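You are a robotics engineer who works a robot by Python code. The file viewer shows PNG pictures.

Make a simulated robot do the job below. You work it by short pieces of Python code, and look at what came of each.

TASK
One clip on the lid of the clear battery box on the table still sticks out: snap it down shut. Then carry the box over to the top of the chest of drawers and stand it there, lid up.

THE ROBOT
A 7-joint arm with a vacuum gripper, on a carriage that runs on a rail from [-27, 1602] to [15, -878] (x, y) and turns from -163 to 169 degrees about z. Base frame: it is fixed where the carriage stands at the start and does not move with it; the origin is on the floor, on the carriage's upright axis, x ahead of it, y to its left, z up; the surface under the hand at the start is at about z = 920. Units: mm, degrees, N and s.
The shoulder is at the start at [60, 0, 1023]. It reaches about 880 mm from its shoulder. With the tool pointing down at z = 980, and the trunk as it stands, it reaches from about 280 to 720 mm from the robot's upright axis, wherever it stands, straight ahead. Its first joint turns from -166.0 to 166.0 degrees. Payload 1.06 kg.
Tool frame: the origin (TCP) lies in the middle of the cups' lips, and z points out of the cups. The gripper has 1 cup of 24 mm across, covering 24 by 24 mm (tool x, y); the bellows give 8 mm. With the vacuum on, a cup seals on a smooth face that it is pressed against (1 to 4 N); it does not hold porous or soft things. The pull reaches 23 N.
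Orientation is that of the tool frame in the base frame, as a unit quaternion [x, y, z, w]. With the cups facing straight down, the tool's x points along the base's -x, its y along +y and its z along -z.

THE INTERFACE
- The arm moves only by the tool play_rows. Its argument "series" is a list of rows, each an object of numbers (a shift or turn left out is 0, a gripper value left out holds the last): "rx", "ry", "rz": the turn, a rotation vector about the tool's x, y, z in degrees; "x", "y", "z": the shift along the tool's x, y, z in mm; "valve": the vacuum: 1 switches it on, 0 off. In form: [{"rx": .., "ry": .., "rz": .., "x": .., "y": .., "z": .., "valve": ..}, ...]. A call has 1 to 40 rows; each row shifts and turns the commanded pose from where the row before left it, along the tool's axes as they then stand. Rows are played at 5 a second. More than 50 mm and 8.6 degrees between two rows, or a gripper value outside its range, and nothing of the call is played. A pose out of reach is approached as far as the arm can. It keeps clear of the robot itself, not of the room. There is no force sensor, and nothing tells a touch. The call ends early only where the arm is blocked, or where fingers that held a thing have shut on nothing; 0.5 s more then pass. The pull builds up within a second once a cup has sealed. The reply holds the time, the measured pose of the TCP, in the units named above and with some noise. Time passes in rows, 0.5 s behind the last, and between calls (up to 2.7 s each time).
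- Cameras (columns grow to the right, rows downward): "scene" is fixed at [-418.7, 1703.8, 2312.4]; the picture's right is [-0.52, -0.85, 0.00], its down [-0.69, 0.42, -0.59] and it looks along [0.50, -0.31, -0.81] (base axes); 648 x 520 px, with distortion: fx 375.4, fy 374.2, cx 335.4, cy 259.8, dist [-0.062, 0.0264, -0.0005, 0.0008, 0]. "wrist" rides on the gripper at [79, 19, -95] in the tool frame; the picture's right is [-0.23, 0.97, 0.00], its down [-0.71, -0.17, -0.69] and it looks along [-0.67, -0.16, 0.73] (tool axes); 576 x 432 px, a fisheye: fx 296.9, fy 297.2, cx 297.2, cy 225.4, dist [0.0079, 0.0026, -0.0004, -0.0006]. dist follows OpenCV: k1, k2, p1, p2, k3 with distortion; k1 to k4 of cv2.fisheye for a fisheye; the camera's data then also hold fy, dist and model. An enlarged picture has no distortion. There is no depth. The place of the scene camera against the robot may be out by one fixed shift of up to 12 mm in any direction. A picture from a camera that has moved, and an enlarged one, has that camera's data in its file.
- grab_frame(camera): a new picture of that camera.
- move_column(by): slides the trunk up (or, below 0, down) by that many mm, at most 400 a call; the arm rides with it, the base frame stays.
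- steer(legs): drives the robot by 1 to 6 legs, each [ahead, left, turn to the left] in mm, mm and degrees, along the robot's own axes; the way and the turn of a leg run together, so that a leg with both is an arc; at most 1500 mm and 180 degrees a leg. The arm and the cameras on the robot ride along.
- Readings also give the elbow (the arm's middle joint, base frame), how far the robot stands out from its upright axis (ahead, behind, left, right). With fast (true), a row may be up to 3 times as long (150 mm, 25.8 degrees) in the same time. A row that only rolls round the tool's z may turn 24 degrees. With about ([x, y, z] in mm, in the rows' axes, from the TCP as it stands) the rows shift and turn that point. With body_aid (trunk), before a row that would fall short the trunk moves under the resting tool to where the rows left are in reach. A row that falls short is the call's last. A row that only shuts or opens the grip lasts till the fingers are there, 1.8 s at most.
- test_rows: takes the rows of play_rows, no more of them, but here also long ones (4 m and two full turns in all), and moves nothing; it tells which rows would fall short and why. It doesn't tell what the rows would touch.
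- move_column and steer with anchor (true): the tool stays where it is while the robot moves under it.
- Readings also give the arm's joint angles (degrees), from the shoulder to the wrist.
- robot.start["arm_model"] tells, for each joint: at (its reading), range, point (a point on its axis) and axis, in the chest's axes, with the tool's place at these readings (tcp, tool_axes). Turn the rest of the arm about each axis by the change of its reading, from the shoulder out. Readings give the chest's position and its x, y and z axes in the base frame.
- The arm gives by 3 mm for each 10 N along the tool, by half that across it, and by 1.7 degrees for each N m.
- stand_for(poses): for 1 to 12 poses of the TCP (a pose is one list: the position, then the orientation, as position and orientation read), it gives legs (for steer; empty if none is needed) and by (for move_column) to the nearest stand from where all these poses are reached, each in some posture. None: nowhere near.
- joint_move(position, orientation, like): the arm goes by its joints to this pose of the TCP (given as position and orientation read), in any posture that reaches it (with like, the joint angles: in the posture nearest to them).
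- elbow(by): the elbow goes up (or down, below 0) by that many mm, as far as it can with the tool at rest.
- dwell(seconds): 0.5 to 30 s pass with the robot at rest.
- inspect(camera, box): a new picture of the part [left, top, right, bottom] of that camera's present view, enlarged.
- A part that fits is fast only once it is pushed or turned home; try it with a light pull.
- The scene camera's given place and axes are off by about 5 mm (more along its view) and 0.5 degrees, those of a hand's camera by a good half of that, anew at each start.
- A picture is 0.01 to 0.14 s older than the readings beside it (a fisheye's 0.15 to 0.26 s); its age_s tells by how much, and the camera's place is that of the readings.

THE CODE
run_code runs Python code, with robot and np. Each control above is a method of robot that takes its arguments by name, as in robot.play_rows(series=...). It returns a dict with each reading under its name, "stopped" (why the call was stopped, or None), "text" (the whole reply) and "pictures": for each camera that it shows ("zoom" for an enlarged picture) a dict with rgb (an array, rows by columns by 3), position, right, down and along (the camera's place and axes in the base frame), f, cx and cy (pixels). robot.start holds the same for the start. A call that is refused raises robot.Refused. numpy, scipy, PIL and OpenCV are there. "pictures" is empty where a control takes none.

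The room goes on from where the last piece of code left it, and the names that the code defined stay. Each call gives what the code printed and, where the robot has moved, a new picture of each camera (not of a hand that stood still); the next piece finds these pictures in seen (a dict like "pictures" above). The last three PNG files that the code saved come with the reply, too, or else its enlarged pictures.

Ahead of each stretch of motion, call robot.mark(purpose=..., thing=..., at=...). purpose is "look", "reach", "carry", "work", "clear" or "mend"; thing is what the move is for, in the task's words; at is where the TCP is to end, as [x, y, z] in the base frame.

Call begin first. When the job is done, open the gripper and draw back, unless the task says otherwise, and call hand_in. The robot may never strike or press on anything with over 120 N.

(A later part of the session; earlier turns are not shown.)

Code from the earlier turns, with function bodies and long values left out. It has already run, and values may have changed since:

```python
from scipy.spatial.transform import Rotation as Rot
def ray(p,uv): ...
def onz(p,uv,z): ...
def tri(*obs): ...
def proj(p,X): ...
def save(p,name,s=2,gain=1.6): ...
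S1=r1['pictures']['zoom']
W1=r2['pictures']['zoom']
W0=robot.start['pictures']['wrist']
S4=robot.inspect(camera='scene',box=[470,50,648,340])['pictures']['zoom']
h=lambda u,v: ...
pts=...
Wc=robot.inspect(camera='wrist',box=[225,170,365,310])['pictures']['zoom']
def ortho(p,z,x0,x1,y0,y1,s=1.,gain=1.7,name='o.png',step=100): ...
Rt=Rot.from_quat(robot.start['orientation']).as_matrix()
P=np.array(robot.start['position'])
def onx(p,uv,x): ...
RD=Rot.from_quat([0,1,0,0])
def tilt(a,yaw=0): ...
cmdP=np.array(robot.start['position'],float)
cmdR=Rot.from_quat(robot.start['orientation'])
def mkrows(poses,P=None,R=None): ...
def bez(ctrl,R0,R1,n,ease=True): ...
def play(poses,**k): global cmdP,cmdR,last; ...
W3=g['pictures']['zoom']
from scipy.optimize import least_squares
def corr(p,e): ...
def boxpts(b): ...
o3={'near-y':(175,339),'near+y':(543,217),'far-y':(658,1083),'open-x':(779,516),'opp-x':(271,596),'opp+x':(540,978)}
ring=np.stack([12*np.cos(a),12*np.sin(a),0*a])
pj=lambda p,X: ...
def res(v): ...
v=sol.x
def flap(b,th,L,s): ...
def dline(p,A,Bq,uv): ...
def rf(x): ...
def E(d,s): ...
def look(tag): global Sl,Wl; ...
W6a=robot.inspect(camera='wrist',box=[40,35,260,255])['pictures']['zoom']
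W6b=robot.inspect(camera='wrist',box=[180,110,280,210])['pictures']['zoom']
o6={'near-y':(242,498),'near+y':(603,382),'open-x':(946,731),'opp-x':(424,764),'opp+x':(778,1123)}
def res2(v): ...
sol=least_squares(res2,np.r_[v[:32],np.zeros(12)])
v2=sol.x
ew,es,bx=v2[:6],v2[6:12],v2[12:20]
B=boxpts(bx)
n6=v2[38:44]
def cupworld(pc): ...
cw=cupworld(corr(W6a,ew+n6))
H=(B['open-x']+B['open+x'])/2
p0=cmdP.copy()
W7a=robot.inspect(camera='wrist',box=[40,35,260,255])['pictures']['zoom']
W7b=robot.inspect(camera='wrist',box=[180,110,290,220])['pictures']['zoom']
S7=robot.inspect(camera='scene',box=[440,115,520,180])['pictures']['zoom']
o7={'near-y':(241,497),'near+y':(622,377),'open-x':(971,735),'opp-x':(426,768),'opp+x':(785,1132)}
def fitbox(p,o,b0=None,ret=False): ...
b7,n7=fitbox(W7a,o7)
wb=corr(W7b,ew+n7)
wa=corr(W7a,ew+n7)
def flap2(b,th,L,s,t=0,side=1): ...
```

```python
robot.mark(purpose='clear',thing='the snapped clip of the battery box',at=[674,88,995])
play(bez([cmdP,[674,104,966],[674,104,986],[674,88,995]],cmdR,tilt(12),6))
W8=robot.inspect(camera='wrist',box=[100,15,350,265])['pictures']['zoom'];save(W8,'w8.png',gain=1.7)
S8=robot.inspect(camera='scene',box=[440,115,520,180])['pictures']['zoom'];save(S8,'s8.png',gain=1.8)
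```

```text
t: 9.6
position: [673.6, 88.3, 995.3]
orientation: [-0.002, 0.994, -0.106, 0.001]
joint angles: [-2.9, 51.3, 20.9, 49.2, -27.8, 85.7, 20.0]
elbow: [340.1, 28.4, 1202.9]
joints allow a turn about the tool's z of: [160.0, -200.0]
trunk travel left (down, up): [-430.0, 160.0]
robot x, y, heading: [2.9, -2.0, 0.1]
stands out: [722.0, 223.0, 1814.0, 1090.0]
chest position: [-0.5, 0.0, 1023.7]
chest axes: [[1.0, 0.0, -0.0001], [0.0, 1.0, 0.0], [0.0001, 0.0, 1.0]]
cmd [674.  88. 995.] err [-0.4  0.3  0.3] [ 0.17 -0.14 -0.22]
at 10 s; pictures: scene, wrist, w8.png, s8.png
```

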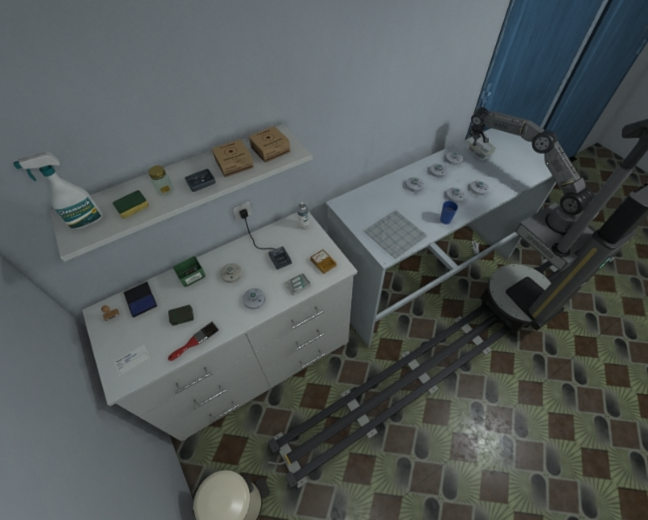

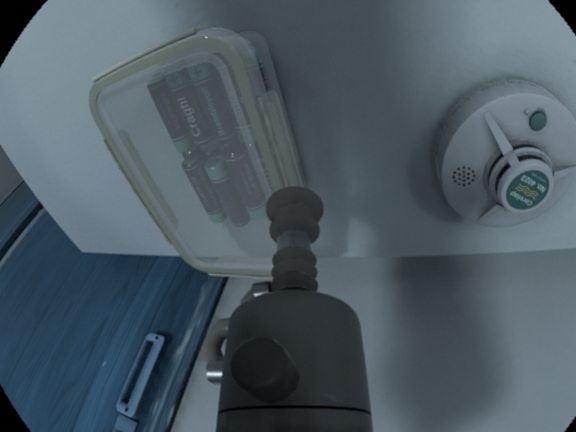

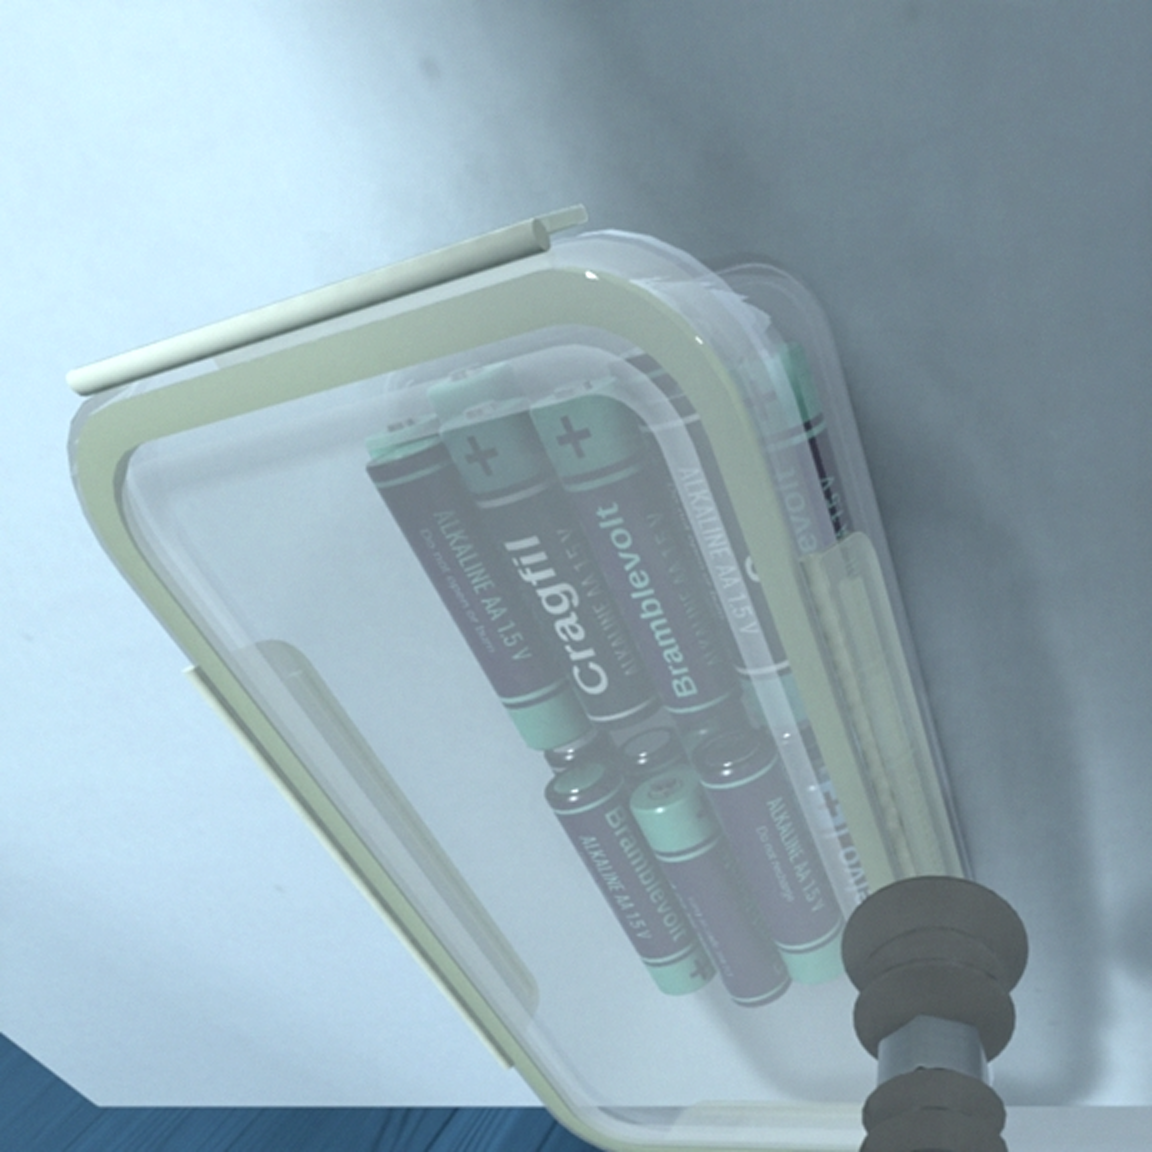

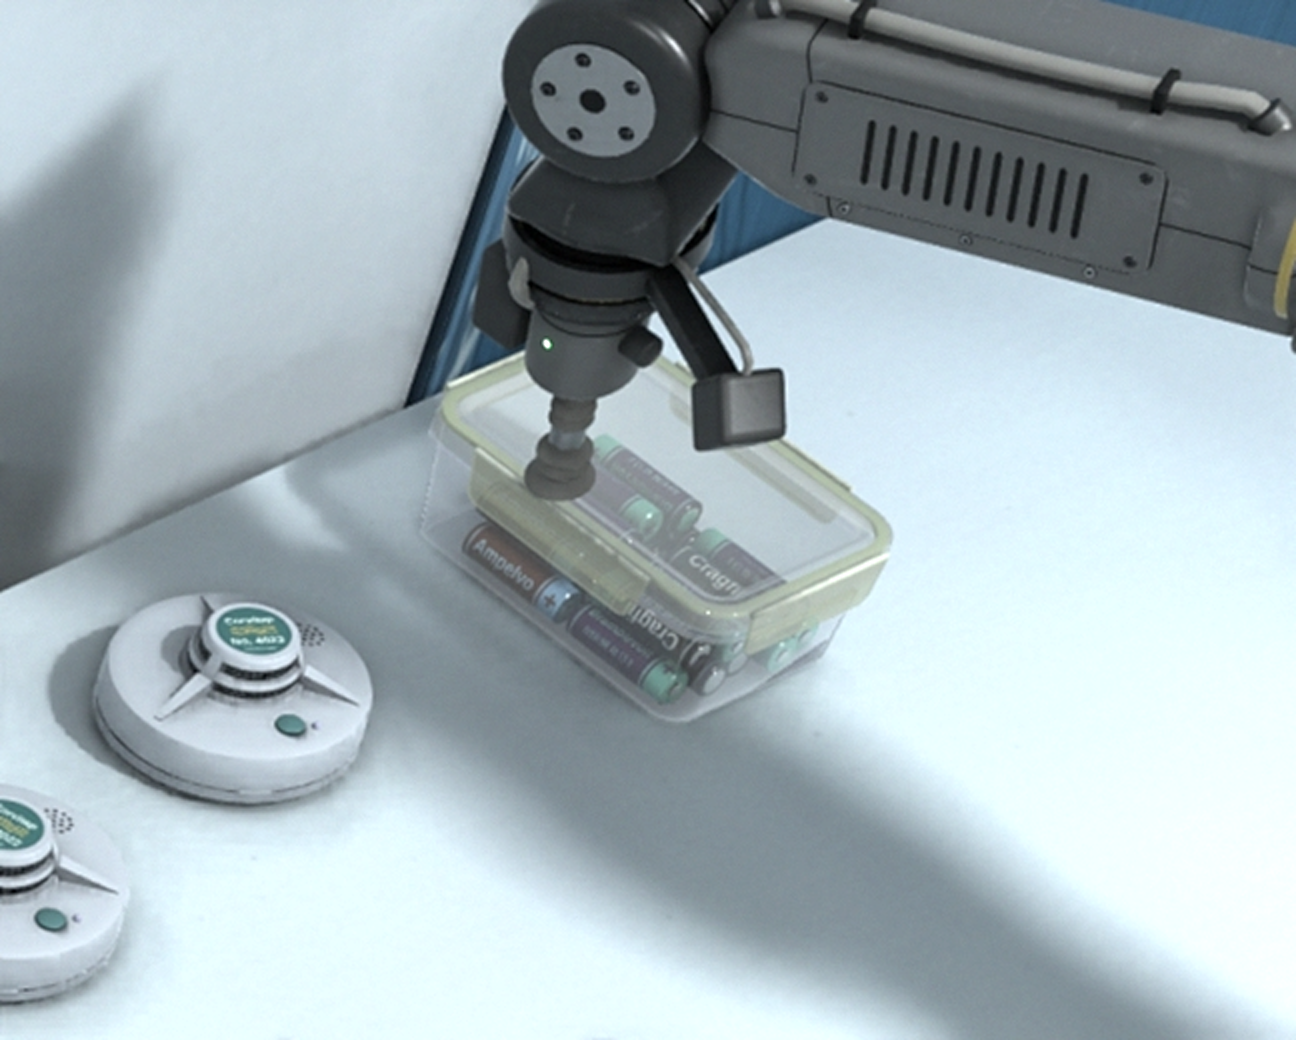

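```python
o8={'near-y':(74,382),'near+y':(541,235),'open-x':(808,559),'opp-x':(188,669),'opp+x':(510,1066)}
b8,n8=fitbox(W8,o8);w8=corr(W8,ew+n8)
for th in (80,85,88,90,95):
    A,Bq=flap2(b8,th,19.4,-40,.8),flap2(b8,th,19.4,40,.8)
    print(th,round(dline(w8,A,Bq,(878,556)),1),round(dline(w8,A,Bq,(955,860)),1))
w3=corr(W3,ew+v2[32:38]);w6=corr(W6a,ew+n6);s1=corr(S1,es)
print('batt near end',tri((w6,(980,466)),(s1,(672,686))))
print('batt far end',onz(s1,h(470,540),924))
print('top far end',onz(w8,h(755,990),937),'top near',onz(w8,h(585,395),937), onz(w8,h(480,420),937))
print('base',[onz(w8,h(*uv),915).round(1) for uv in [(755,265),(870,480)]])
```

```text
fit [677.1   27.32 972.98  -0.33  -0.13  -0.04   0.  ] res [ 0.35  1.   -0.07 -0.7   0.32 -0.15  0.42 -0.19 -1.64  0.27 -0.87 -0.23  0.02]
80 17.5 18.2
85 6.5 9.5
88 -0.2 4.2
90 -4.8 0.6
95 -16.4 -8.7
batt near end (array([ 353.7,  136.2, 1064.6]), [170.0, 170.0])
batt far end [721.79  63.11 924.  ]
top far end [735.73  15.89 937.  ] top near [615.89  37.18 937.  ] [615.57  18.38 937.  ]
base [array([608.5,  59.7, 915. ]), array([639.9,  68.5, 915. ])]
at 10 s; pictures: none, as the robot has not moved
```

```python
robot.mark(purpose='reach',thing='the clear battery box, by the middle of its lid',at=[676.5,28,968])
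pp=bez([cmdP,[675,55,1003],[676.5,28,1002],[676.5,28,981]],cmdR,tilt(0),6,ease=False)
pp+=[([676.5,28,975],RD),([676.5,28,971],RD,1),([676.5,28,968],RD,1)]
play(pp)
W9=robot.inspect(camera='wrist',box=[150,50,430,330])['pictures']['zoom'];save(W9,'w9.png',gain=1.7)
W9c=robot.inspect(camera='wrist',box=[225,170,365,310])['pictures']['zoom'];save(W9c,'w9c.png',gain=1.9)
S9=robot.inspect(camera='scene',box=[440,115,520,180])['pictures']['zoom'];save(S9,'s9.png',gain=1.8)
```

```text
t: 11.8
position: [676.9, 28.5, 971.5]
orientation: [0.0, 1.0, 0.002, 0.0]
joint angles: [9.4, 50.0, 24.8, 56.1, -19.1, 77.4, 11.4]
elbow: [331.3, -31.2, 1209.7]
joints allow a turn about the tool's z of: [170.0, -200.0]
trunk travel left (down, up): [-430.0, 160.0]
robot x, y, heading: [2.9, -2.0, 0.1]
stands out: [721.0, 223.0, 1814.0, 1090.0]
chest position: [-1.1, 0.0, 1023.8]
chest axes: [[1.0, 0.0, 0.0005], [0.0, 1.0, 0.0], [-0.0005, 0.0, 1.0]]
cmd [676.5  28.  968. ] err [0.4 0.5 3.5] [-0.23  0.    0.  ]
at 12 s; pictures: scene, wrist, w9.png, w9c.png, s9.png
```

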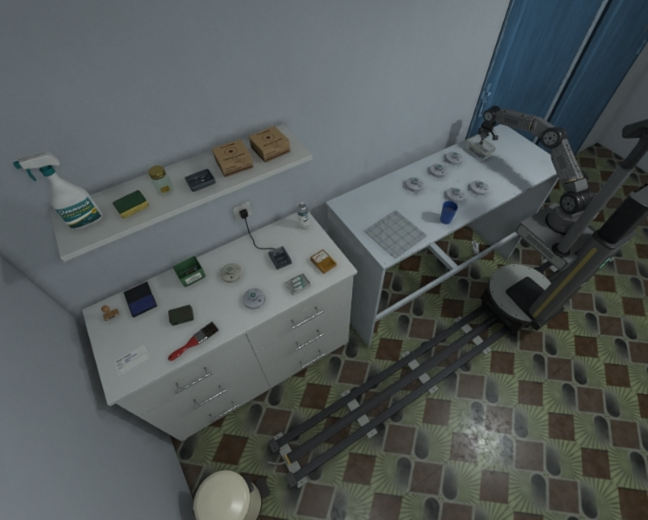

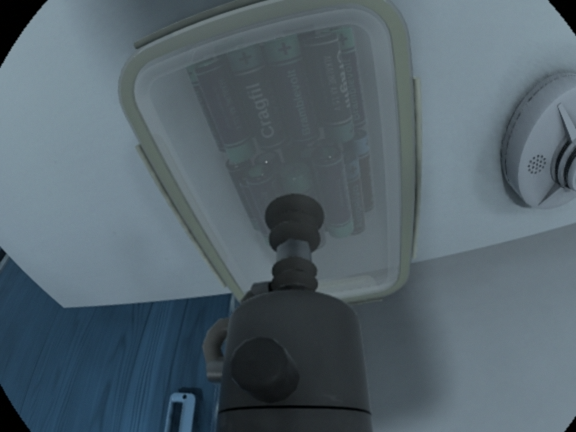

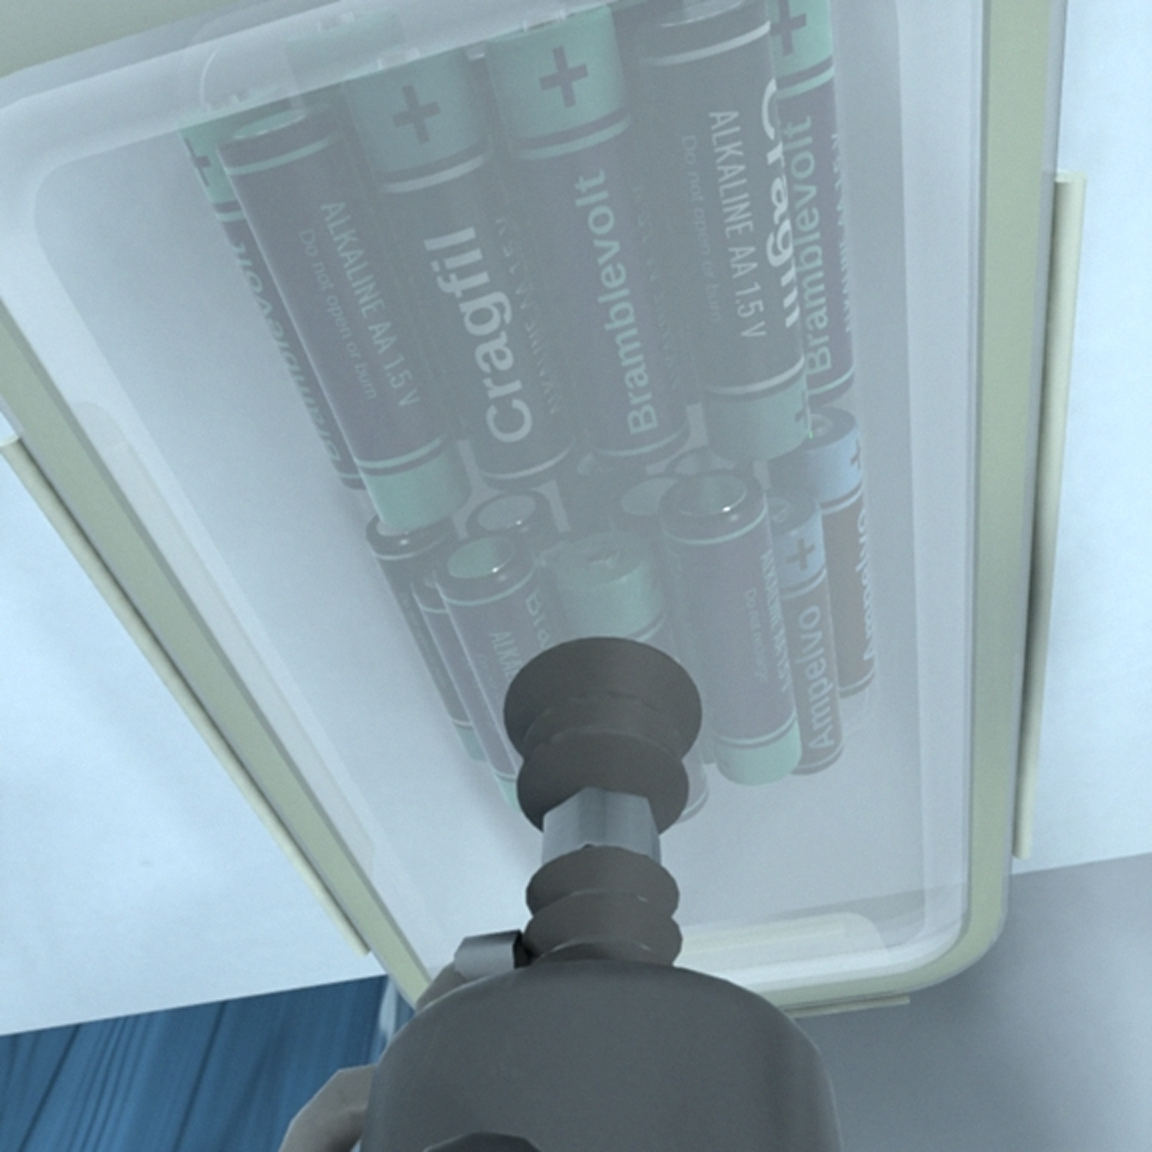

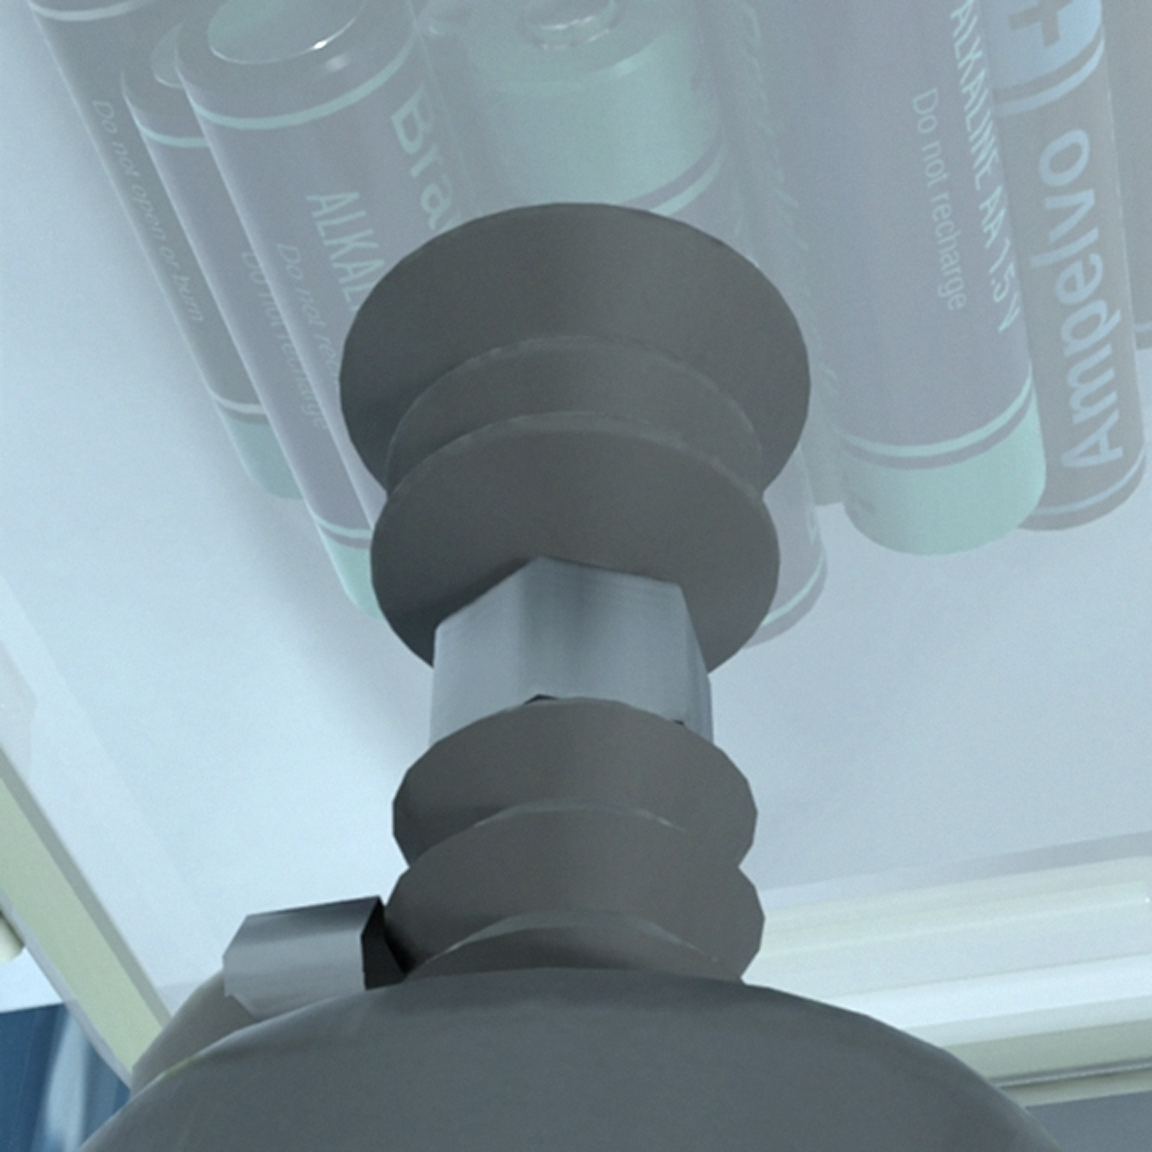

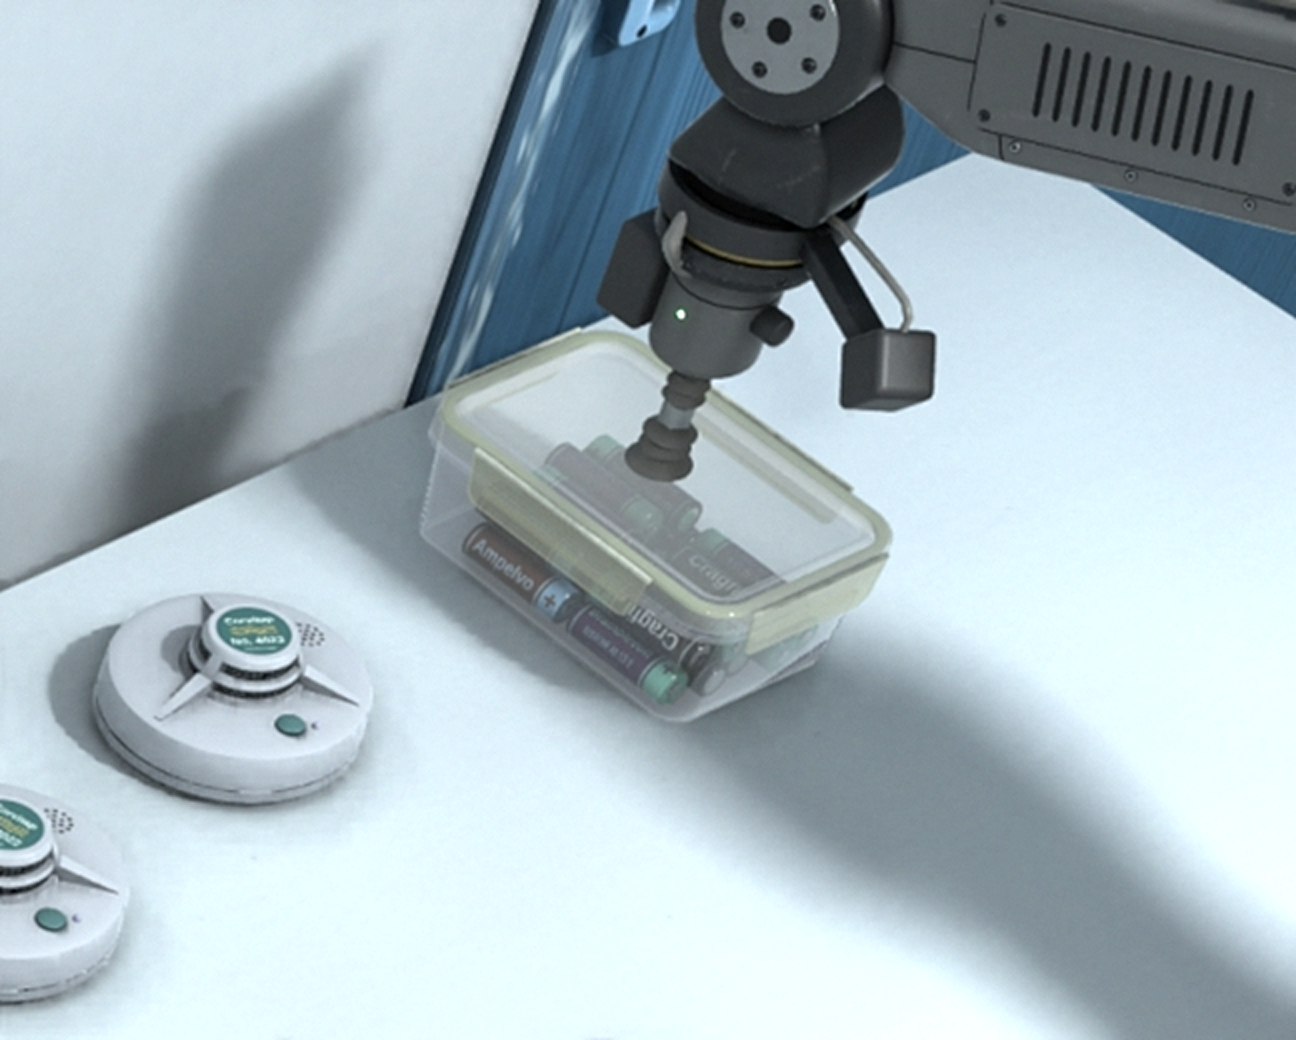

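```python
w0=corr(W0,ew)
print('door foot',[onz(w0,uv,0).round() for uv in [(76,189),(180,149),(248,127)]])
W9f=seen['wrist']
robot.mark(purpose='carry',thing='the clear battery box',at=[676,29,1000])
play([([676.5,28,z],RD,1) for z in (968.5,970,973,978,985,993)]+[([676,29,1000],RD,1)])
S10=robot.inspect(camera='scene',box=[440,110,520,175])['pictures']['zoom'];save(S10,'s10.png',gain=1.8)
W10c=robot.inspect(camera='wrist',box=[225,170,365,310])['pictures']['zoom'];save(W10c,'w10c.png',gain=1.9)
```

```text
door foot [array([  813., -1824.,     0.]), array([ 805., -969.,    0.]), array([ 794., -589.,    0.])]
t: 13.7
position: [676.4, 29.4, 998.8]
orientation: [-0.001, 1.0, 0.001, -0.002]
joint angles: [8.8, 48.9, 24.8, 53.1, -18.6, 81.4, 10.9]
elbow: [330.3, -25.6, 1216.7]
joints allow a turn about the tool's z of: [170.0, -190.0]
trunk travel left (down, up): [-430.0, 160.0]
robot x, y, heading: [2.9, -2.0, 0.1]
stands out: [721.0, 223.0, 1814.0, 1090.0]
chest position: [-0.3, 0.0, 1023.6]
chest axes: [[1.0, 0.0, -0.0004], [0.0, 1.0, 0.0], [0.0004, 0.0, 1.0]]
cmd [ 676.   29. 1000.] err [ 0.4  0.4 -1.2] [-0.11  0.23 -0.11]
at 14 s; pictures: scene, wrist, s10.png, w10c.png
```

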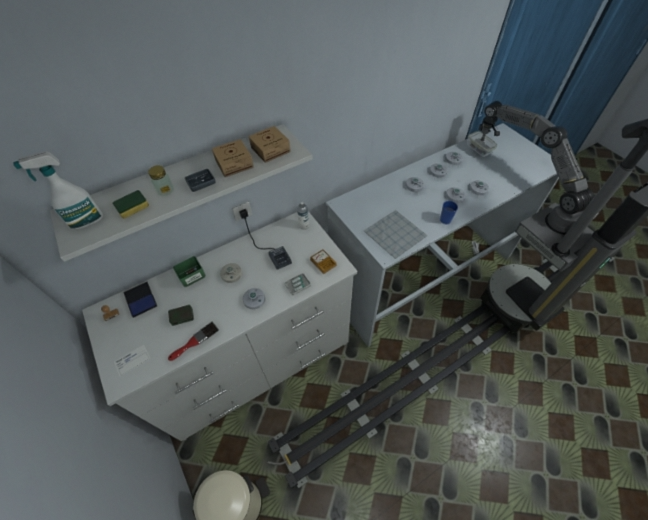

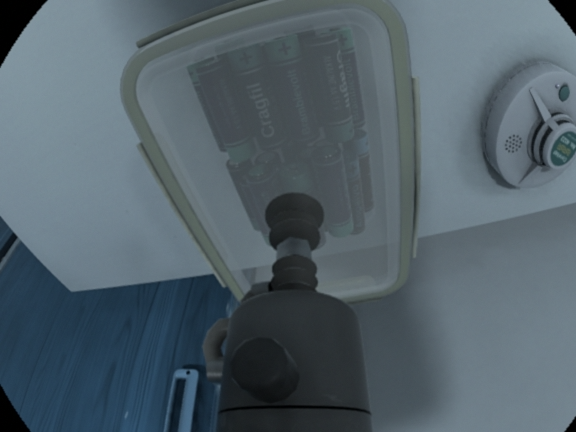

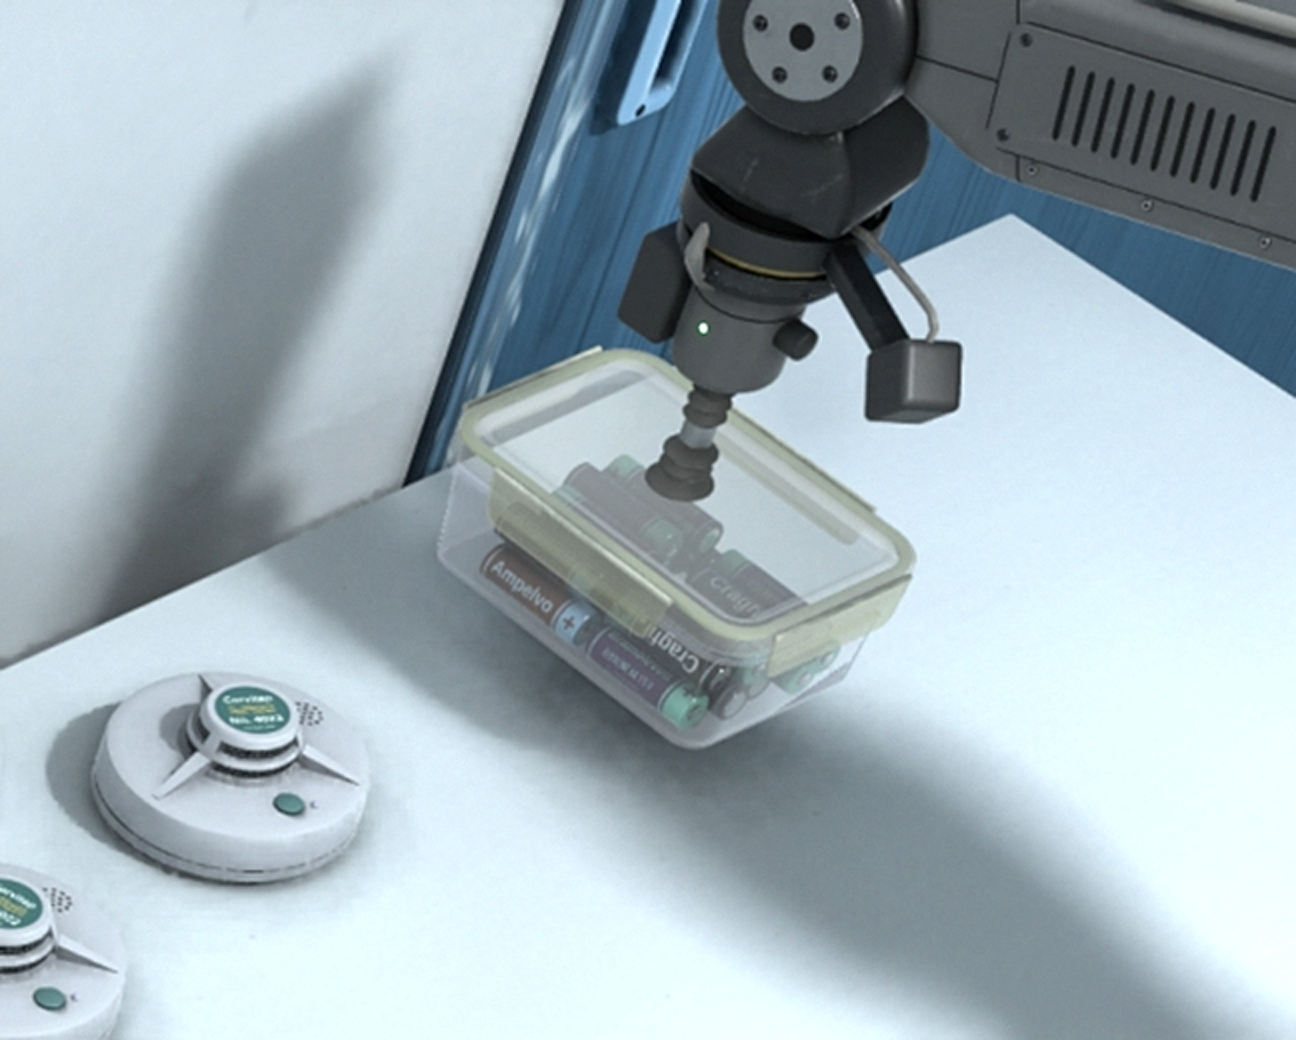

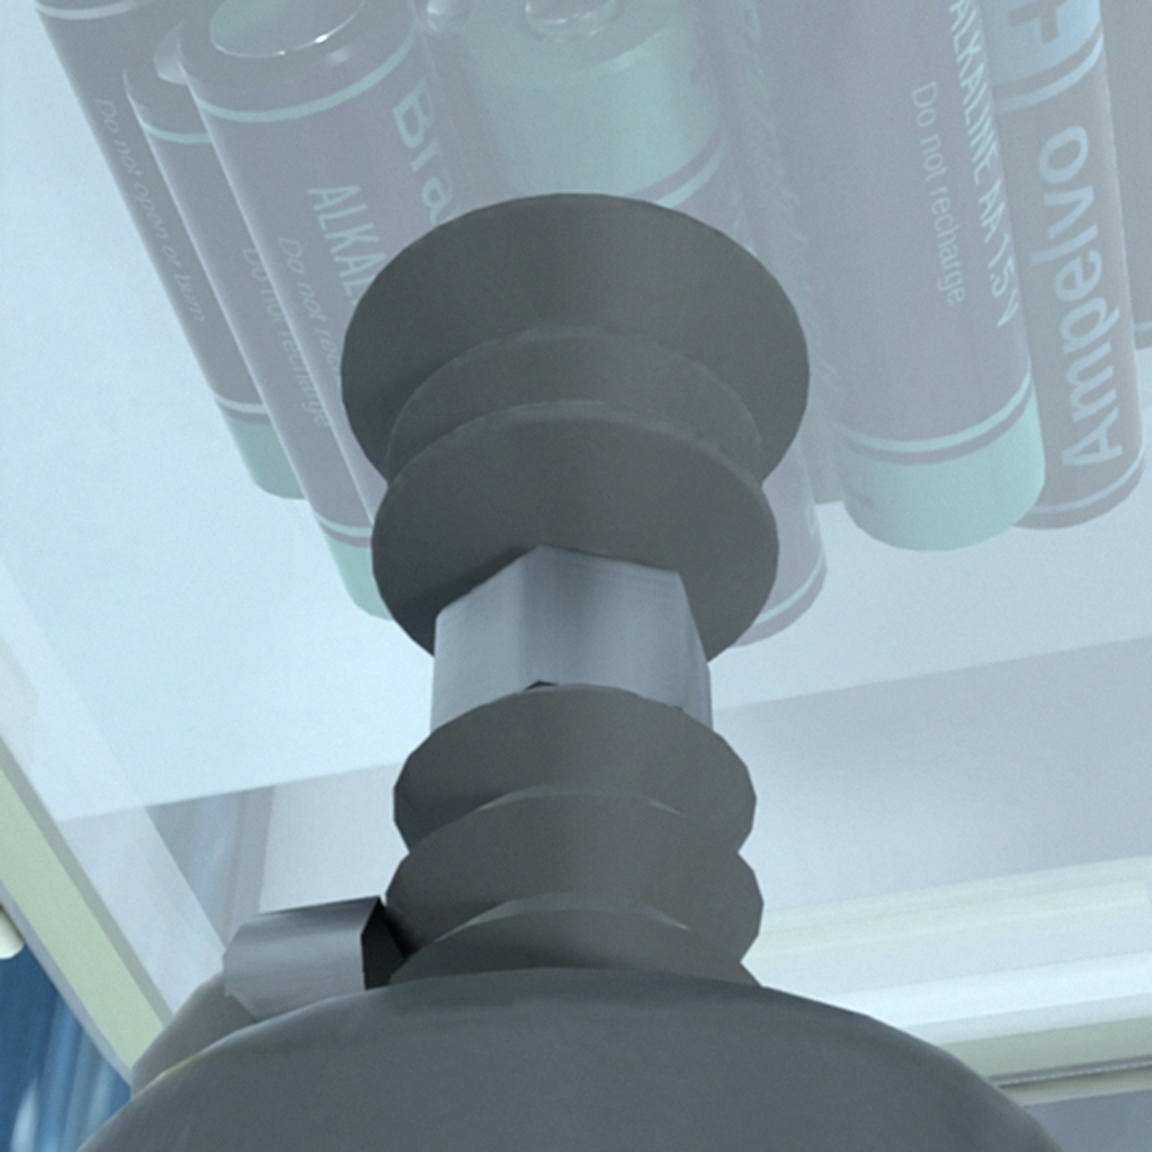

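```python
robot.mark(purpose='carry',thing='the clear battery box, to the top of the chest of drawers',at=[595,238,1050])
play(bez([cmdP,[672,36,1052],[650,95,1050],[595,238,1050]],RD,RD,12))
S11=robot.inspect(camera='scene',box=[200,50,648,330])['pictures']['zoom'];save(S11,'s11.png',gain=1.8)
```

```text
t: 16.5
position: [596.0, 239.9, 1050.4]
orientation: [-0.001, 1.0, 0.0, -0.002]
joint angles: [-9.0, 41.2, 28.6, 59.2, -18.3, 83.7, 33.3]
elbow: [298.4, 53.3, 1251.7]
joints allow a turn about the tool's z of: [150.0, -220.0]
trunk travel left (down, up): [-430.0, 160.0]
robot x, y, heading: [2.9, -2.0, 0.1]
stands out: [648.0, 223.0, 1814.0, 1090.0]
chest position: [-0.3, 0.2, 1023.6]
chest axes: [[1.0, 0.0, -0.0003], [0.0, 1.0, -0.0002], [0.0003, 0.0002, 1.0]]
cmd [ 595.  238. 1050.] err [1.  1.9 0.4] [ 0.    0.23 -0.11]
at 16 s; pictures: scene, wrist, s11.png
```

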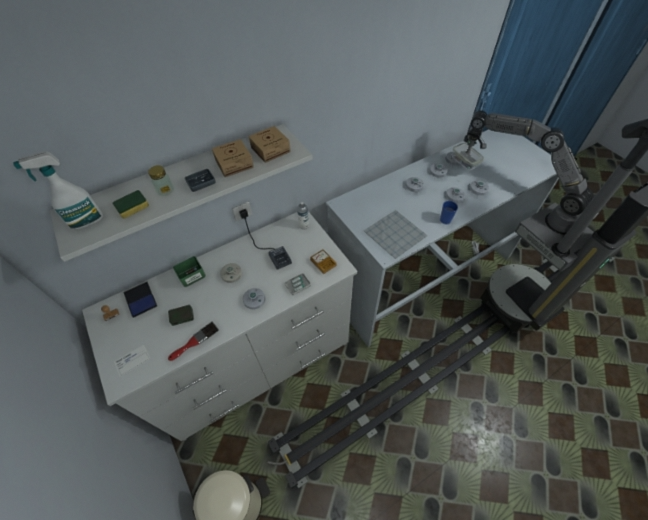

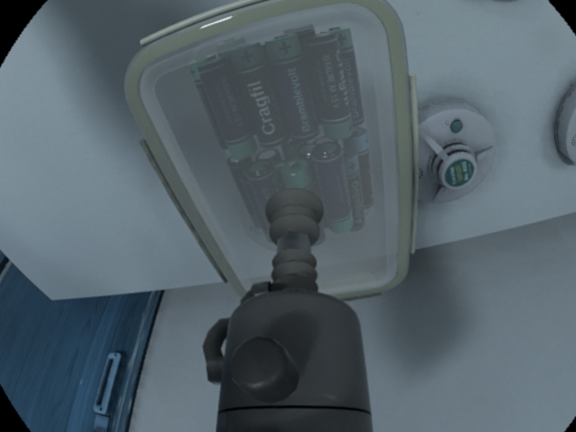

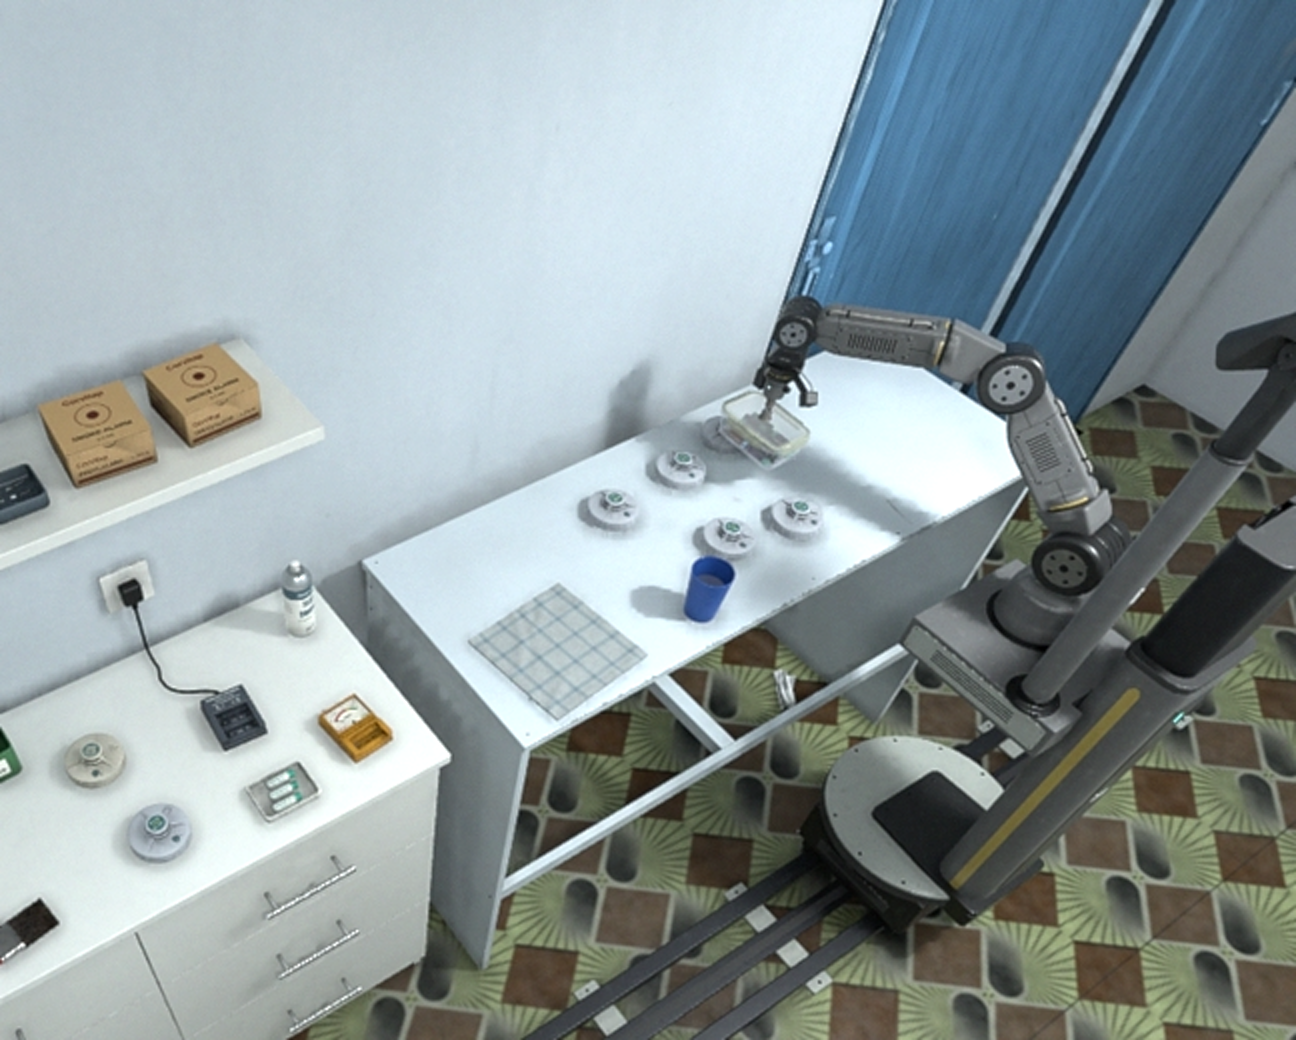

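```python
s11=corr(S11,es)
print('room corner',onz(s11,h(1143,385),0).round())
print('table back',onz(s11,h(362,561),915).round())
print('cup base',onz(s11,h(702,610),915).round(),[onz(s11,h(712,572),z).round() for z in (1000,1020,1040)])
for z in (860,900,940): print(z,'can',onz(s11,h(301,626),z).round(),'chest back',onz(s11,h(100,666),z).round())
for xw in (800,830,860,900):
    b=onx(s11,h(242,340),xw);print('shelf back',b.round(),'front',onz(s11,h(325,432),b[2]).round())
W11c=robot.inspect(camera='wrist',box=[225,170,365,310])['pictures']['zoom'];save(W11c,'w11c.png',gain=1.9,s=1)
S11b=robot.inspect(camera='scene',box=[430,120,510,185])['pictures']['zoom'];save(S11b,'s11b.png',gain=1.8)
```

```text
room corner [  872. -2256.     0.]
table back [ 787. 1014.  915.]
cup base [366. 560. 915.] [array([ 376.,  556., 1000.]), array([ 364.,  574., 1020.]), array([ 352.,  591., 1040.])]
860 can [ 750. 1166.  860.] chest back [ 854. 1515.  860.]
900 can [ 718. 1181.  900.] chest back [ 819. 1520.  900.]
940 can [ 686. 1196.  940.] chest back [ 784. 1525.  940.]
shelf back [ 800. 1192. 1431.] front [ 566. 1191. 1431.]
shelf back [ 830. 1179. 1410.] front [ 590. 1179. 1410.]
shelf back [ 860. 1166. 1388.] front [ 614. 1166. 1388.]
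shelf back [ 900. 1149. 1359.] front [ 646. 1149. 1359.]
at 16 s; pictures: w11c.png, s11b.png
```

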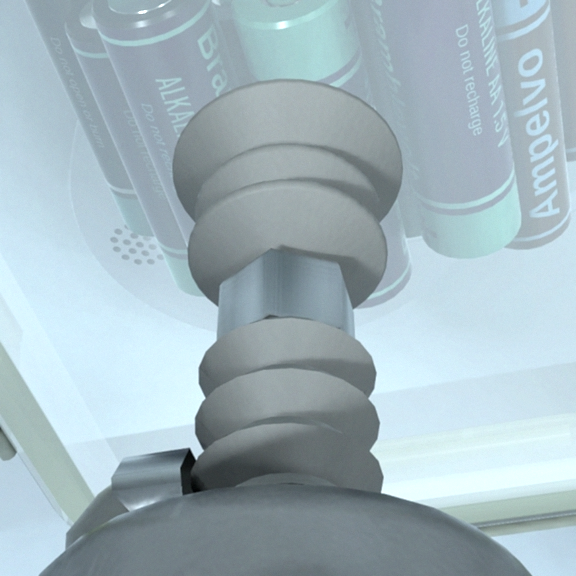

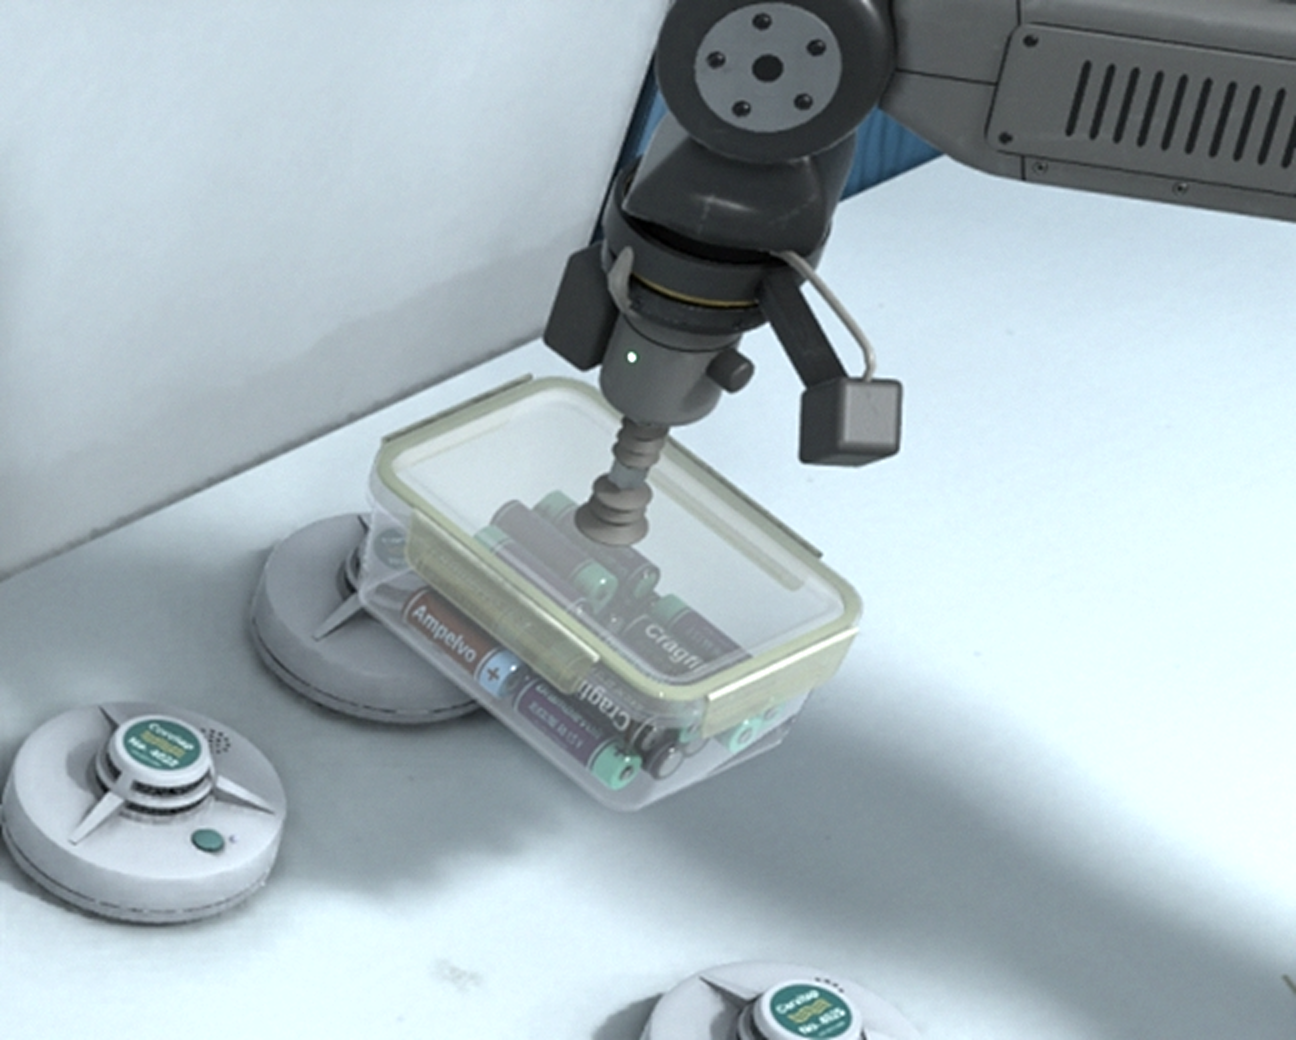

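```python
robot.mark(purpose='carry',thing='the clear battery box, to the top of the chest of drawers',at=[535,1738,1075])
play(bez([cmdP,[560,238,1075]],RD,RD,4))
last=robot.steer(legs=[[-23,1499,0]]);print(last['text'],last['stopped'])
S12=robot.inspect(camera='scene',box=[130,190,330,350])['pictures']['zoom'];save(S12,'s12.png',gain=1.7)
```

```text
t: 17.6
position: [559.6, 238.4, 1074.8]
orientation: [-0.001, 1.0, 0.001, -0.002]
joint angles: [-7.6, 33.9, 29.6, 67.2, -16.0, 82.9, 34.8]
elbow: [265.4, 45.6, 1279.9]
joints allow a turn about the tool's z of: [150.0, -230.0]
trunk travel left (down, up): [-430.0, 160.0]
robot x, y, heading: [2.9, -2.0, 0.1]
stands out: [613.0, 223.0, 1814.0, 1090.0]
chest position: [-0.4, 0.2, 1023.6]
chest axes: [[1.0, 0.0, -0.0003], [0.0, 1.0, -0.0002], [0.0003, 0.0002, 1.0]]
cmd [ 560.  238. 1075.] err [-0.4  0.4 -0.2] [-0.11  0.23 -0.11]
t: 25.1
position: [533.7, 1741.4, 1074.8]
orientation: [-0.001, 1.0, 0.001, -0.002]
joint angles: [-7.6, 33.8, 29.6, 67.3, -15.9, 82.9, 34.8]
elbow: [241.9, 1548.8, 1279.7]
trunk travel left (down, up): [-431.0, 159.0]
robot x, y, heading: [-25.8, 1500.5, 0.0]
stands out: [613.0, 223.0, 311.0, 2593.0]
chest position: [-25.4, 1503.1, 1024.0]
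chest axes: [[1.0, -0.0001, -0.0005], [0.0001, 1.0, -0.0001], [0.0005, 0.0001, 1.0]] None
at 25 s; pictures: scene, wrist, s12.png
```

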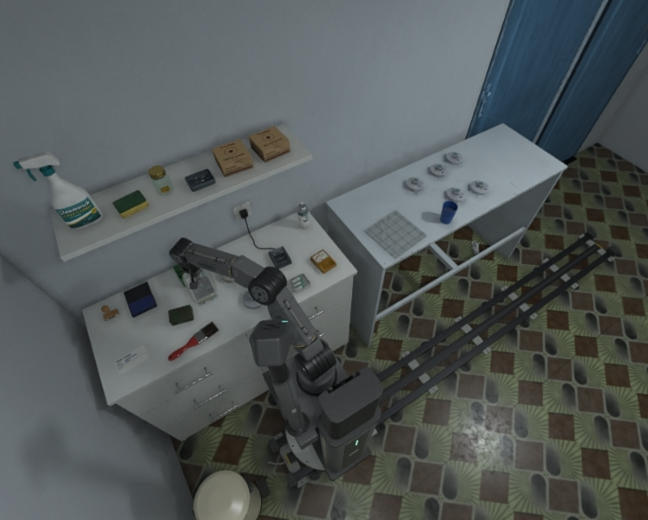

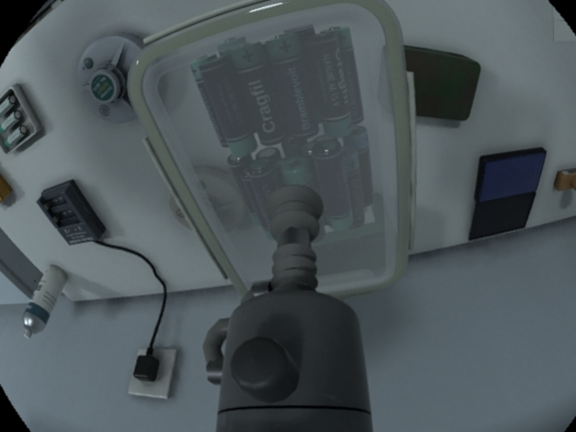

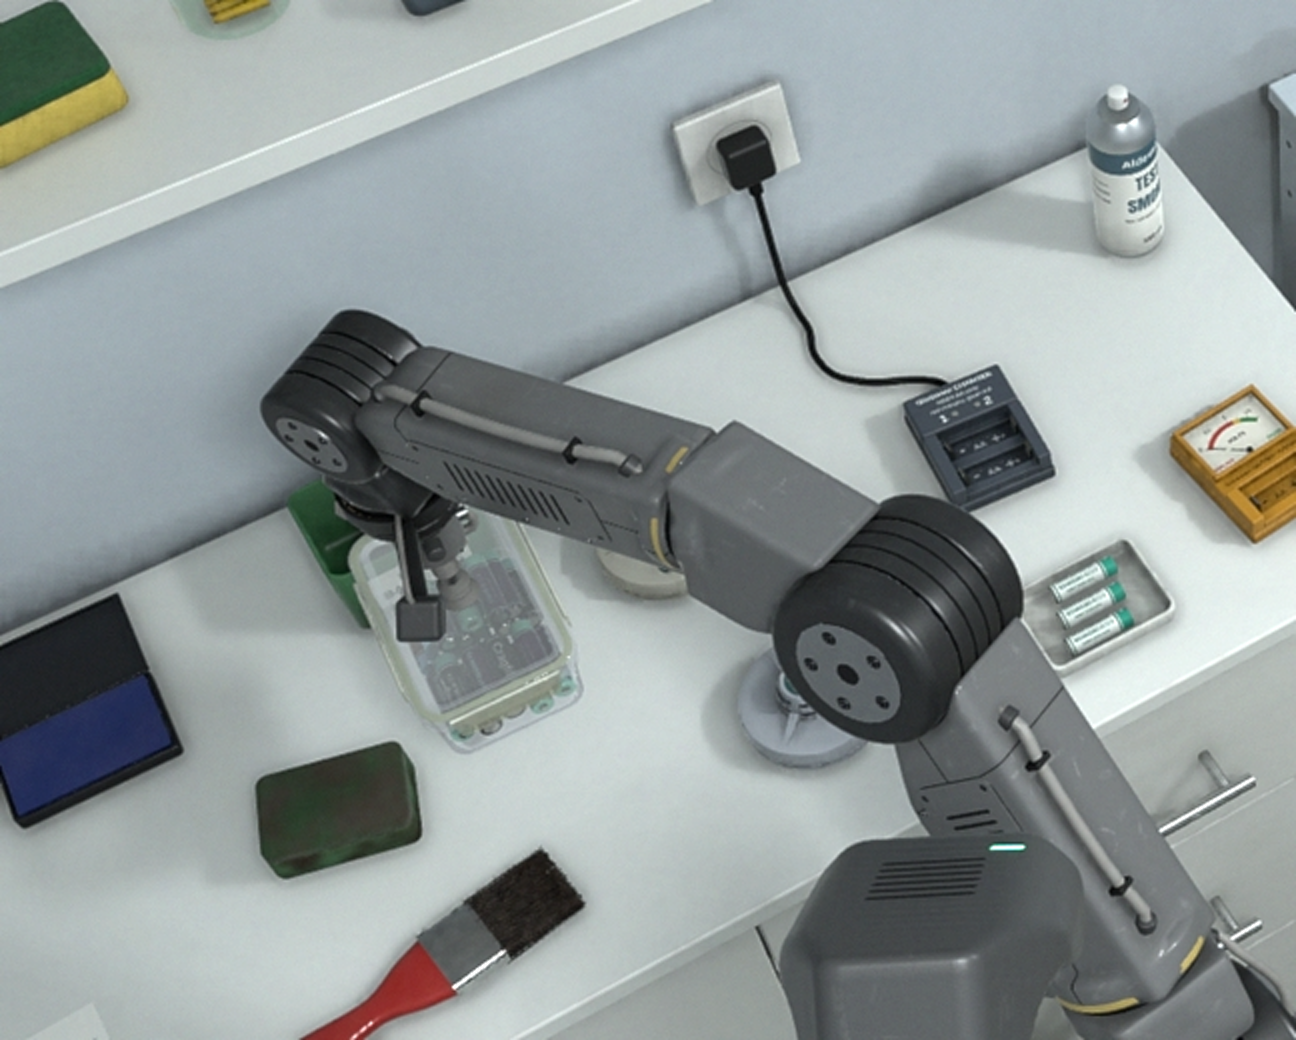

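```python
P12=np.array(last['position']);R12=Rot.from_quat(last['orientation']);W12=seen['wrist']
Wa=robot.inspect(camera='wrist',box=[0,25,190,310])['pictures']['zoom'];save(Wa,'wa.png',gain=2.2)
Wb=robot.inspect(camera='wrist',box=[390,25,576,260])['pictures']['zoom'];save(Wb,'wb.png',gain=2.2)
Sb=robot.inspect(camera='scene',box=[115,250,235,345])['pictures']['zoom'];save(Sb,'sb.png',gain=1.8)
```

```text
at 25 s; pictures: wa.png, wb.png, sb.png
```

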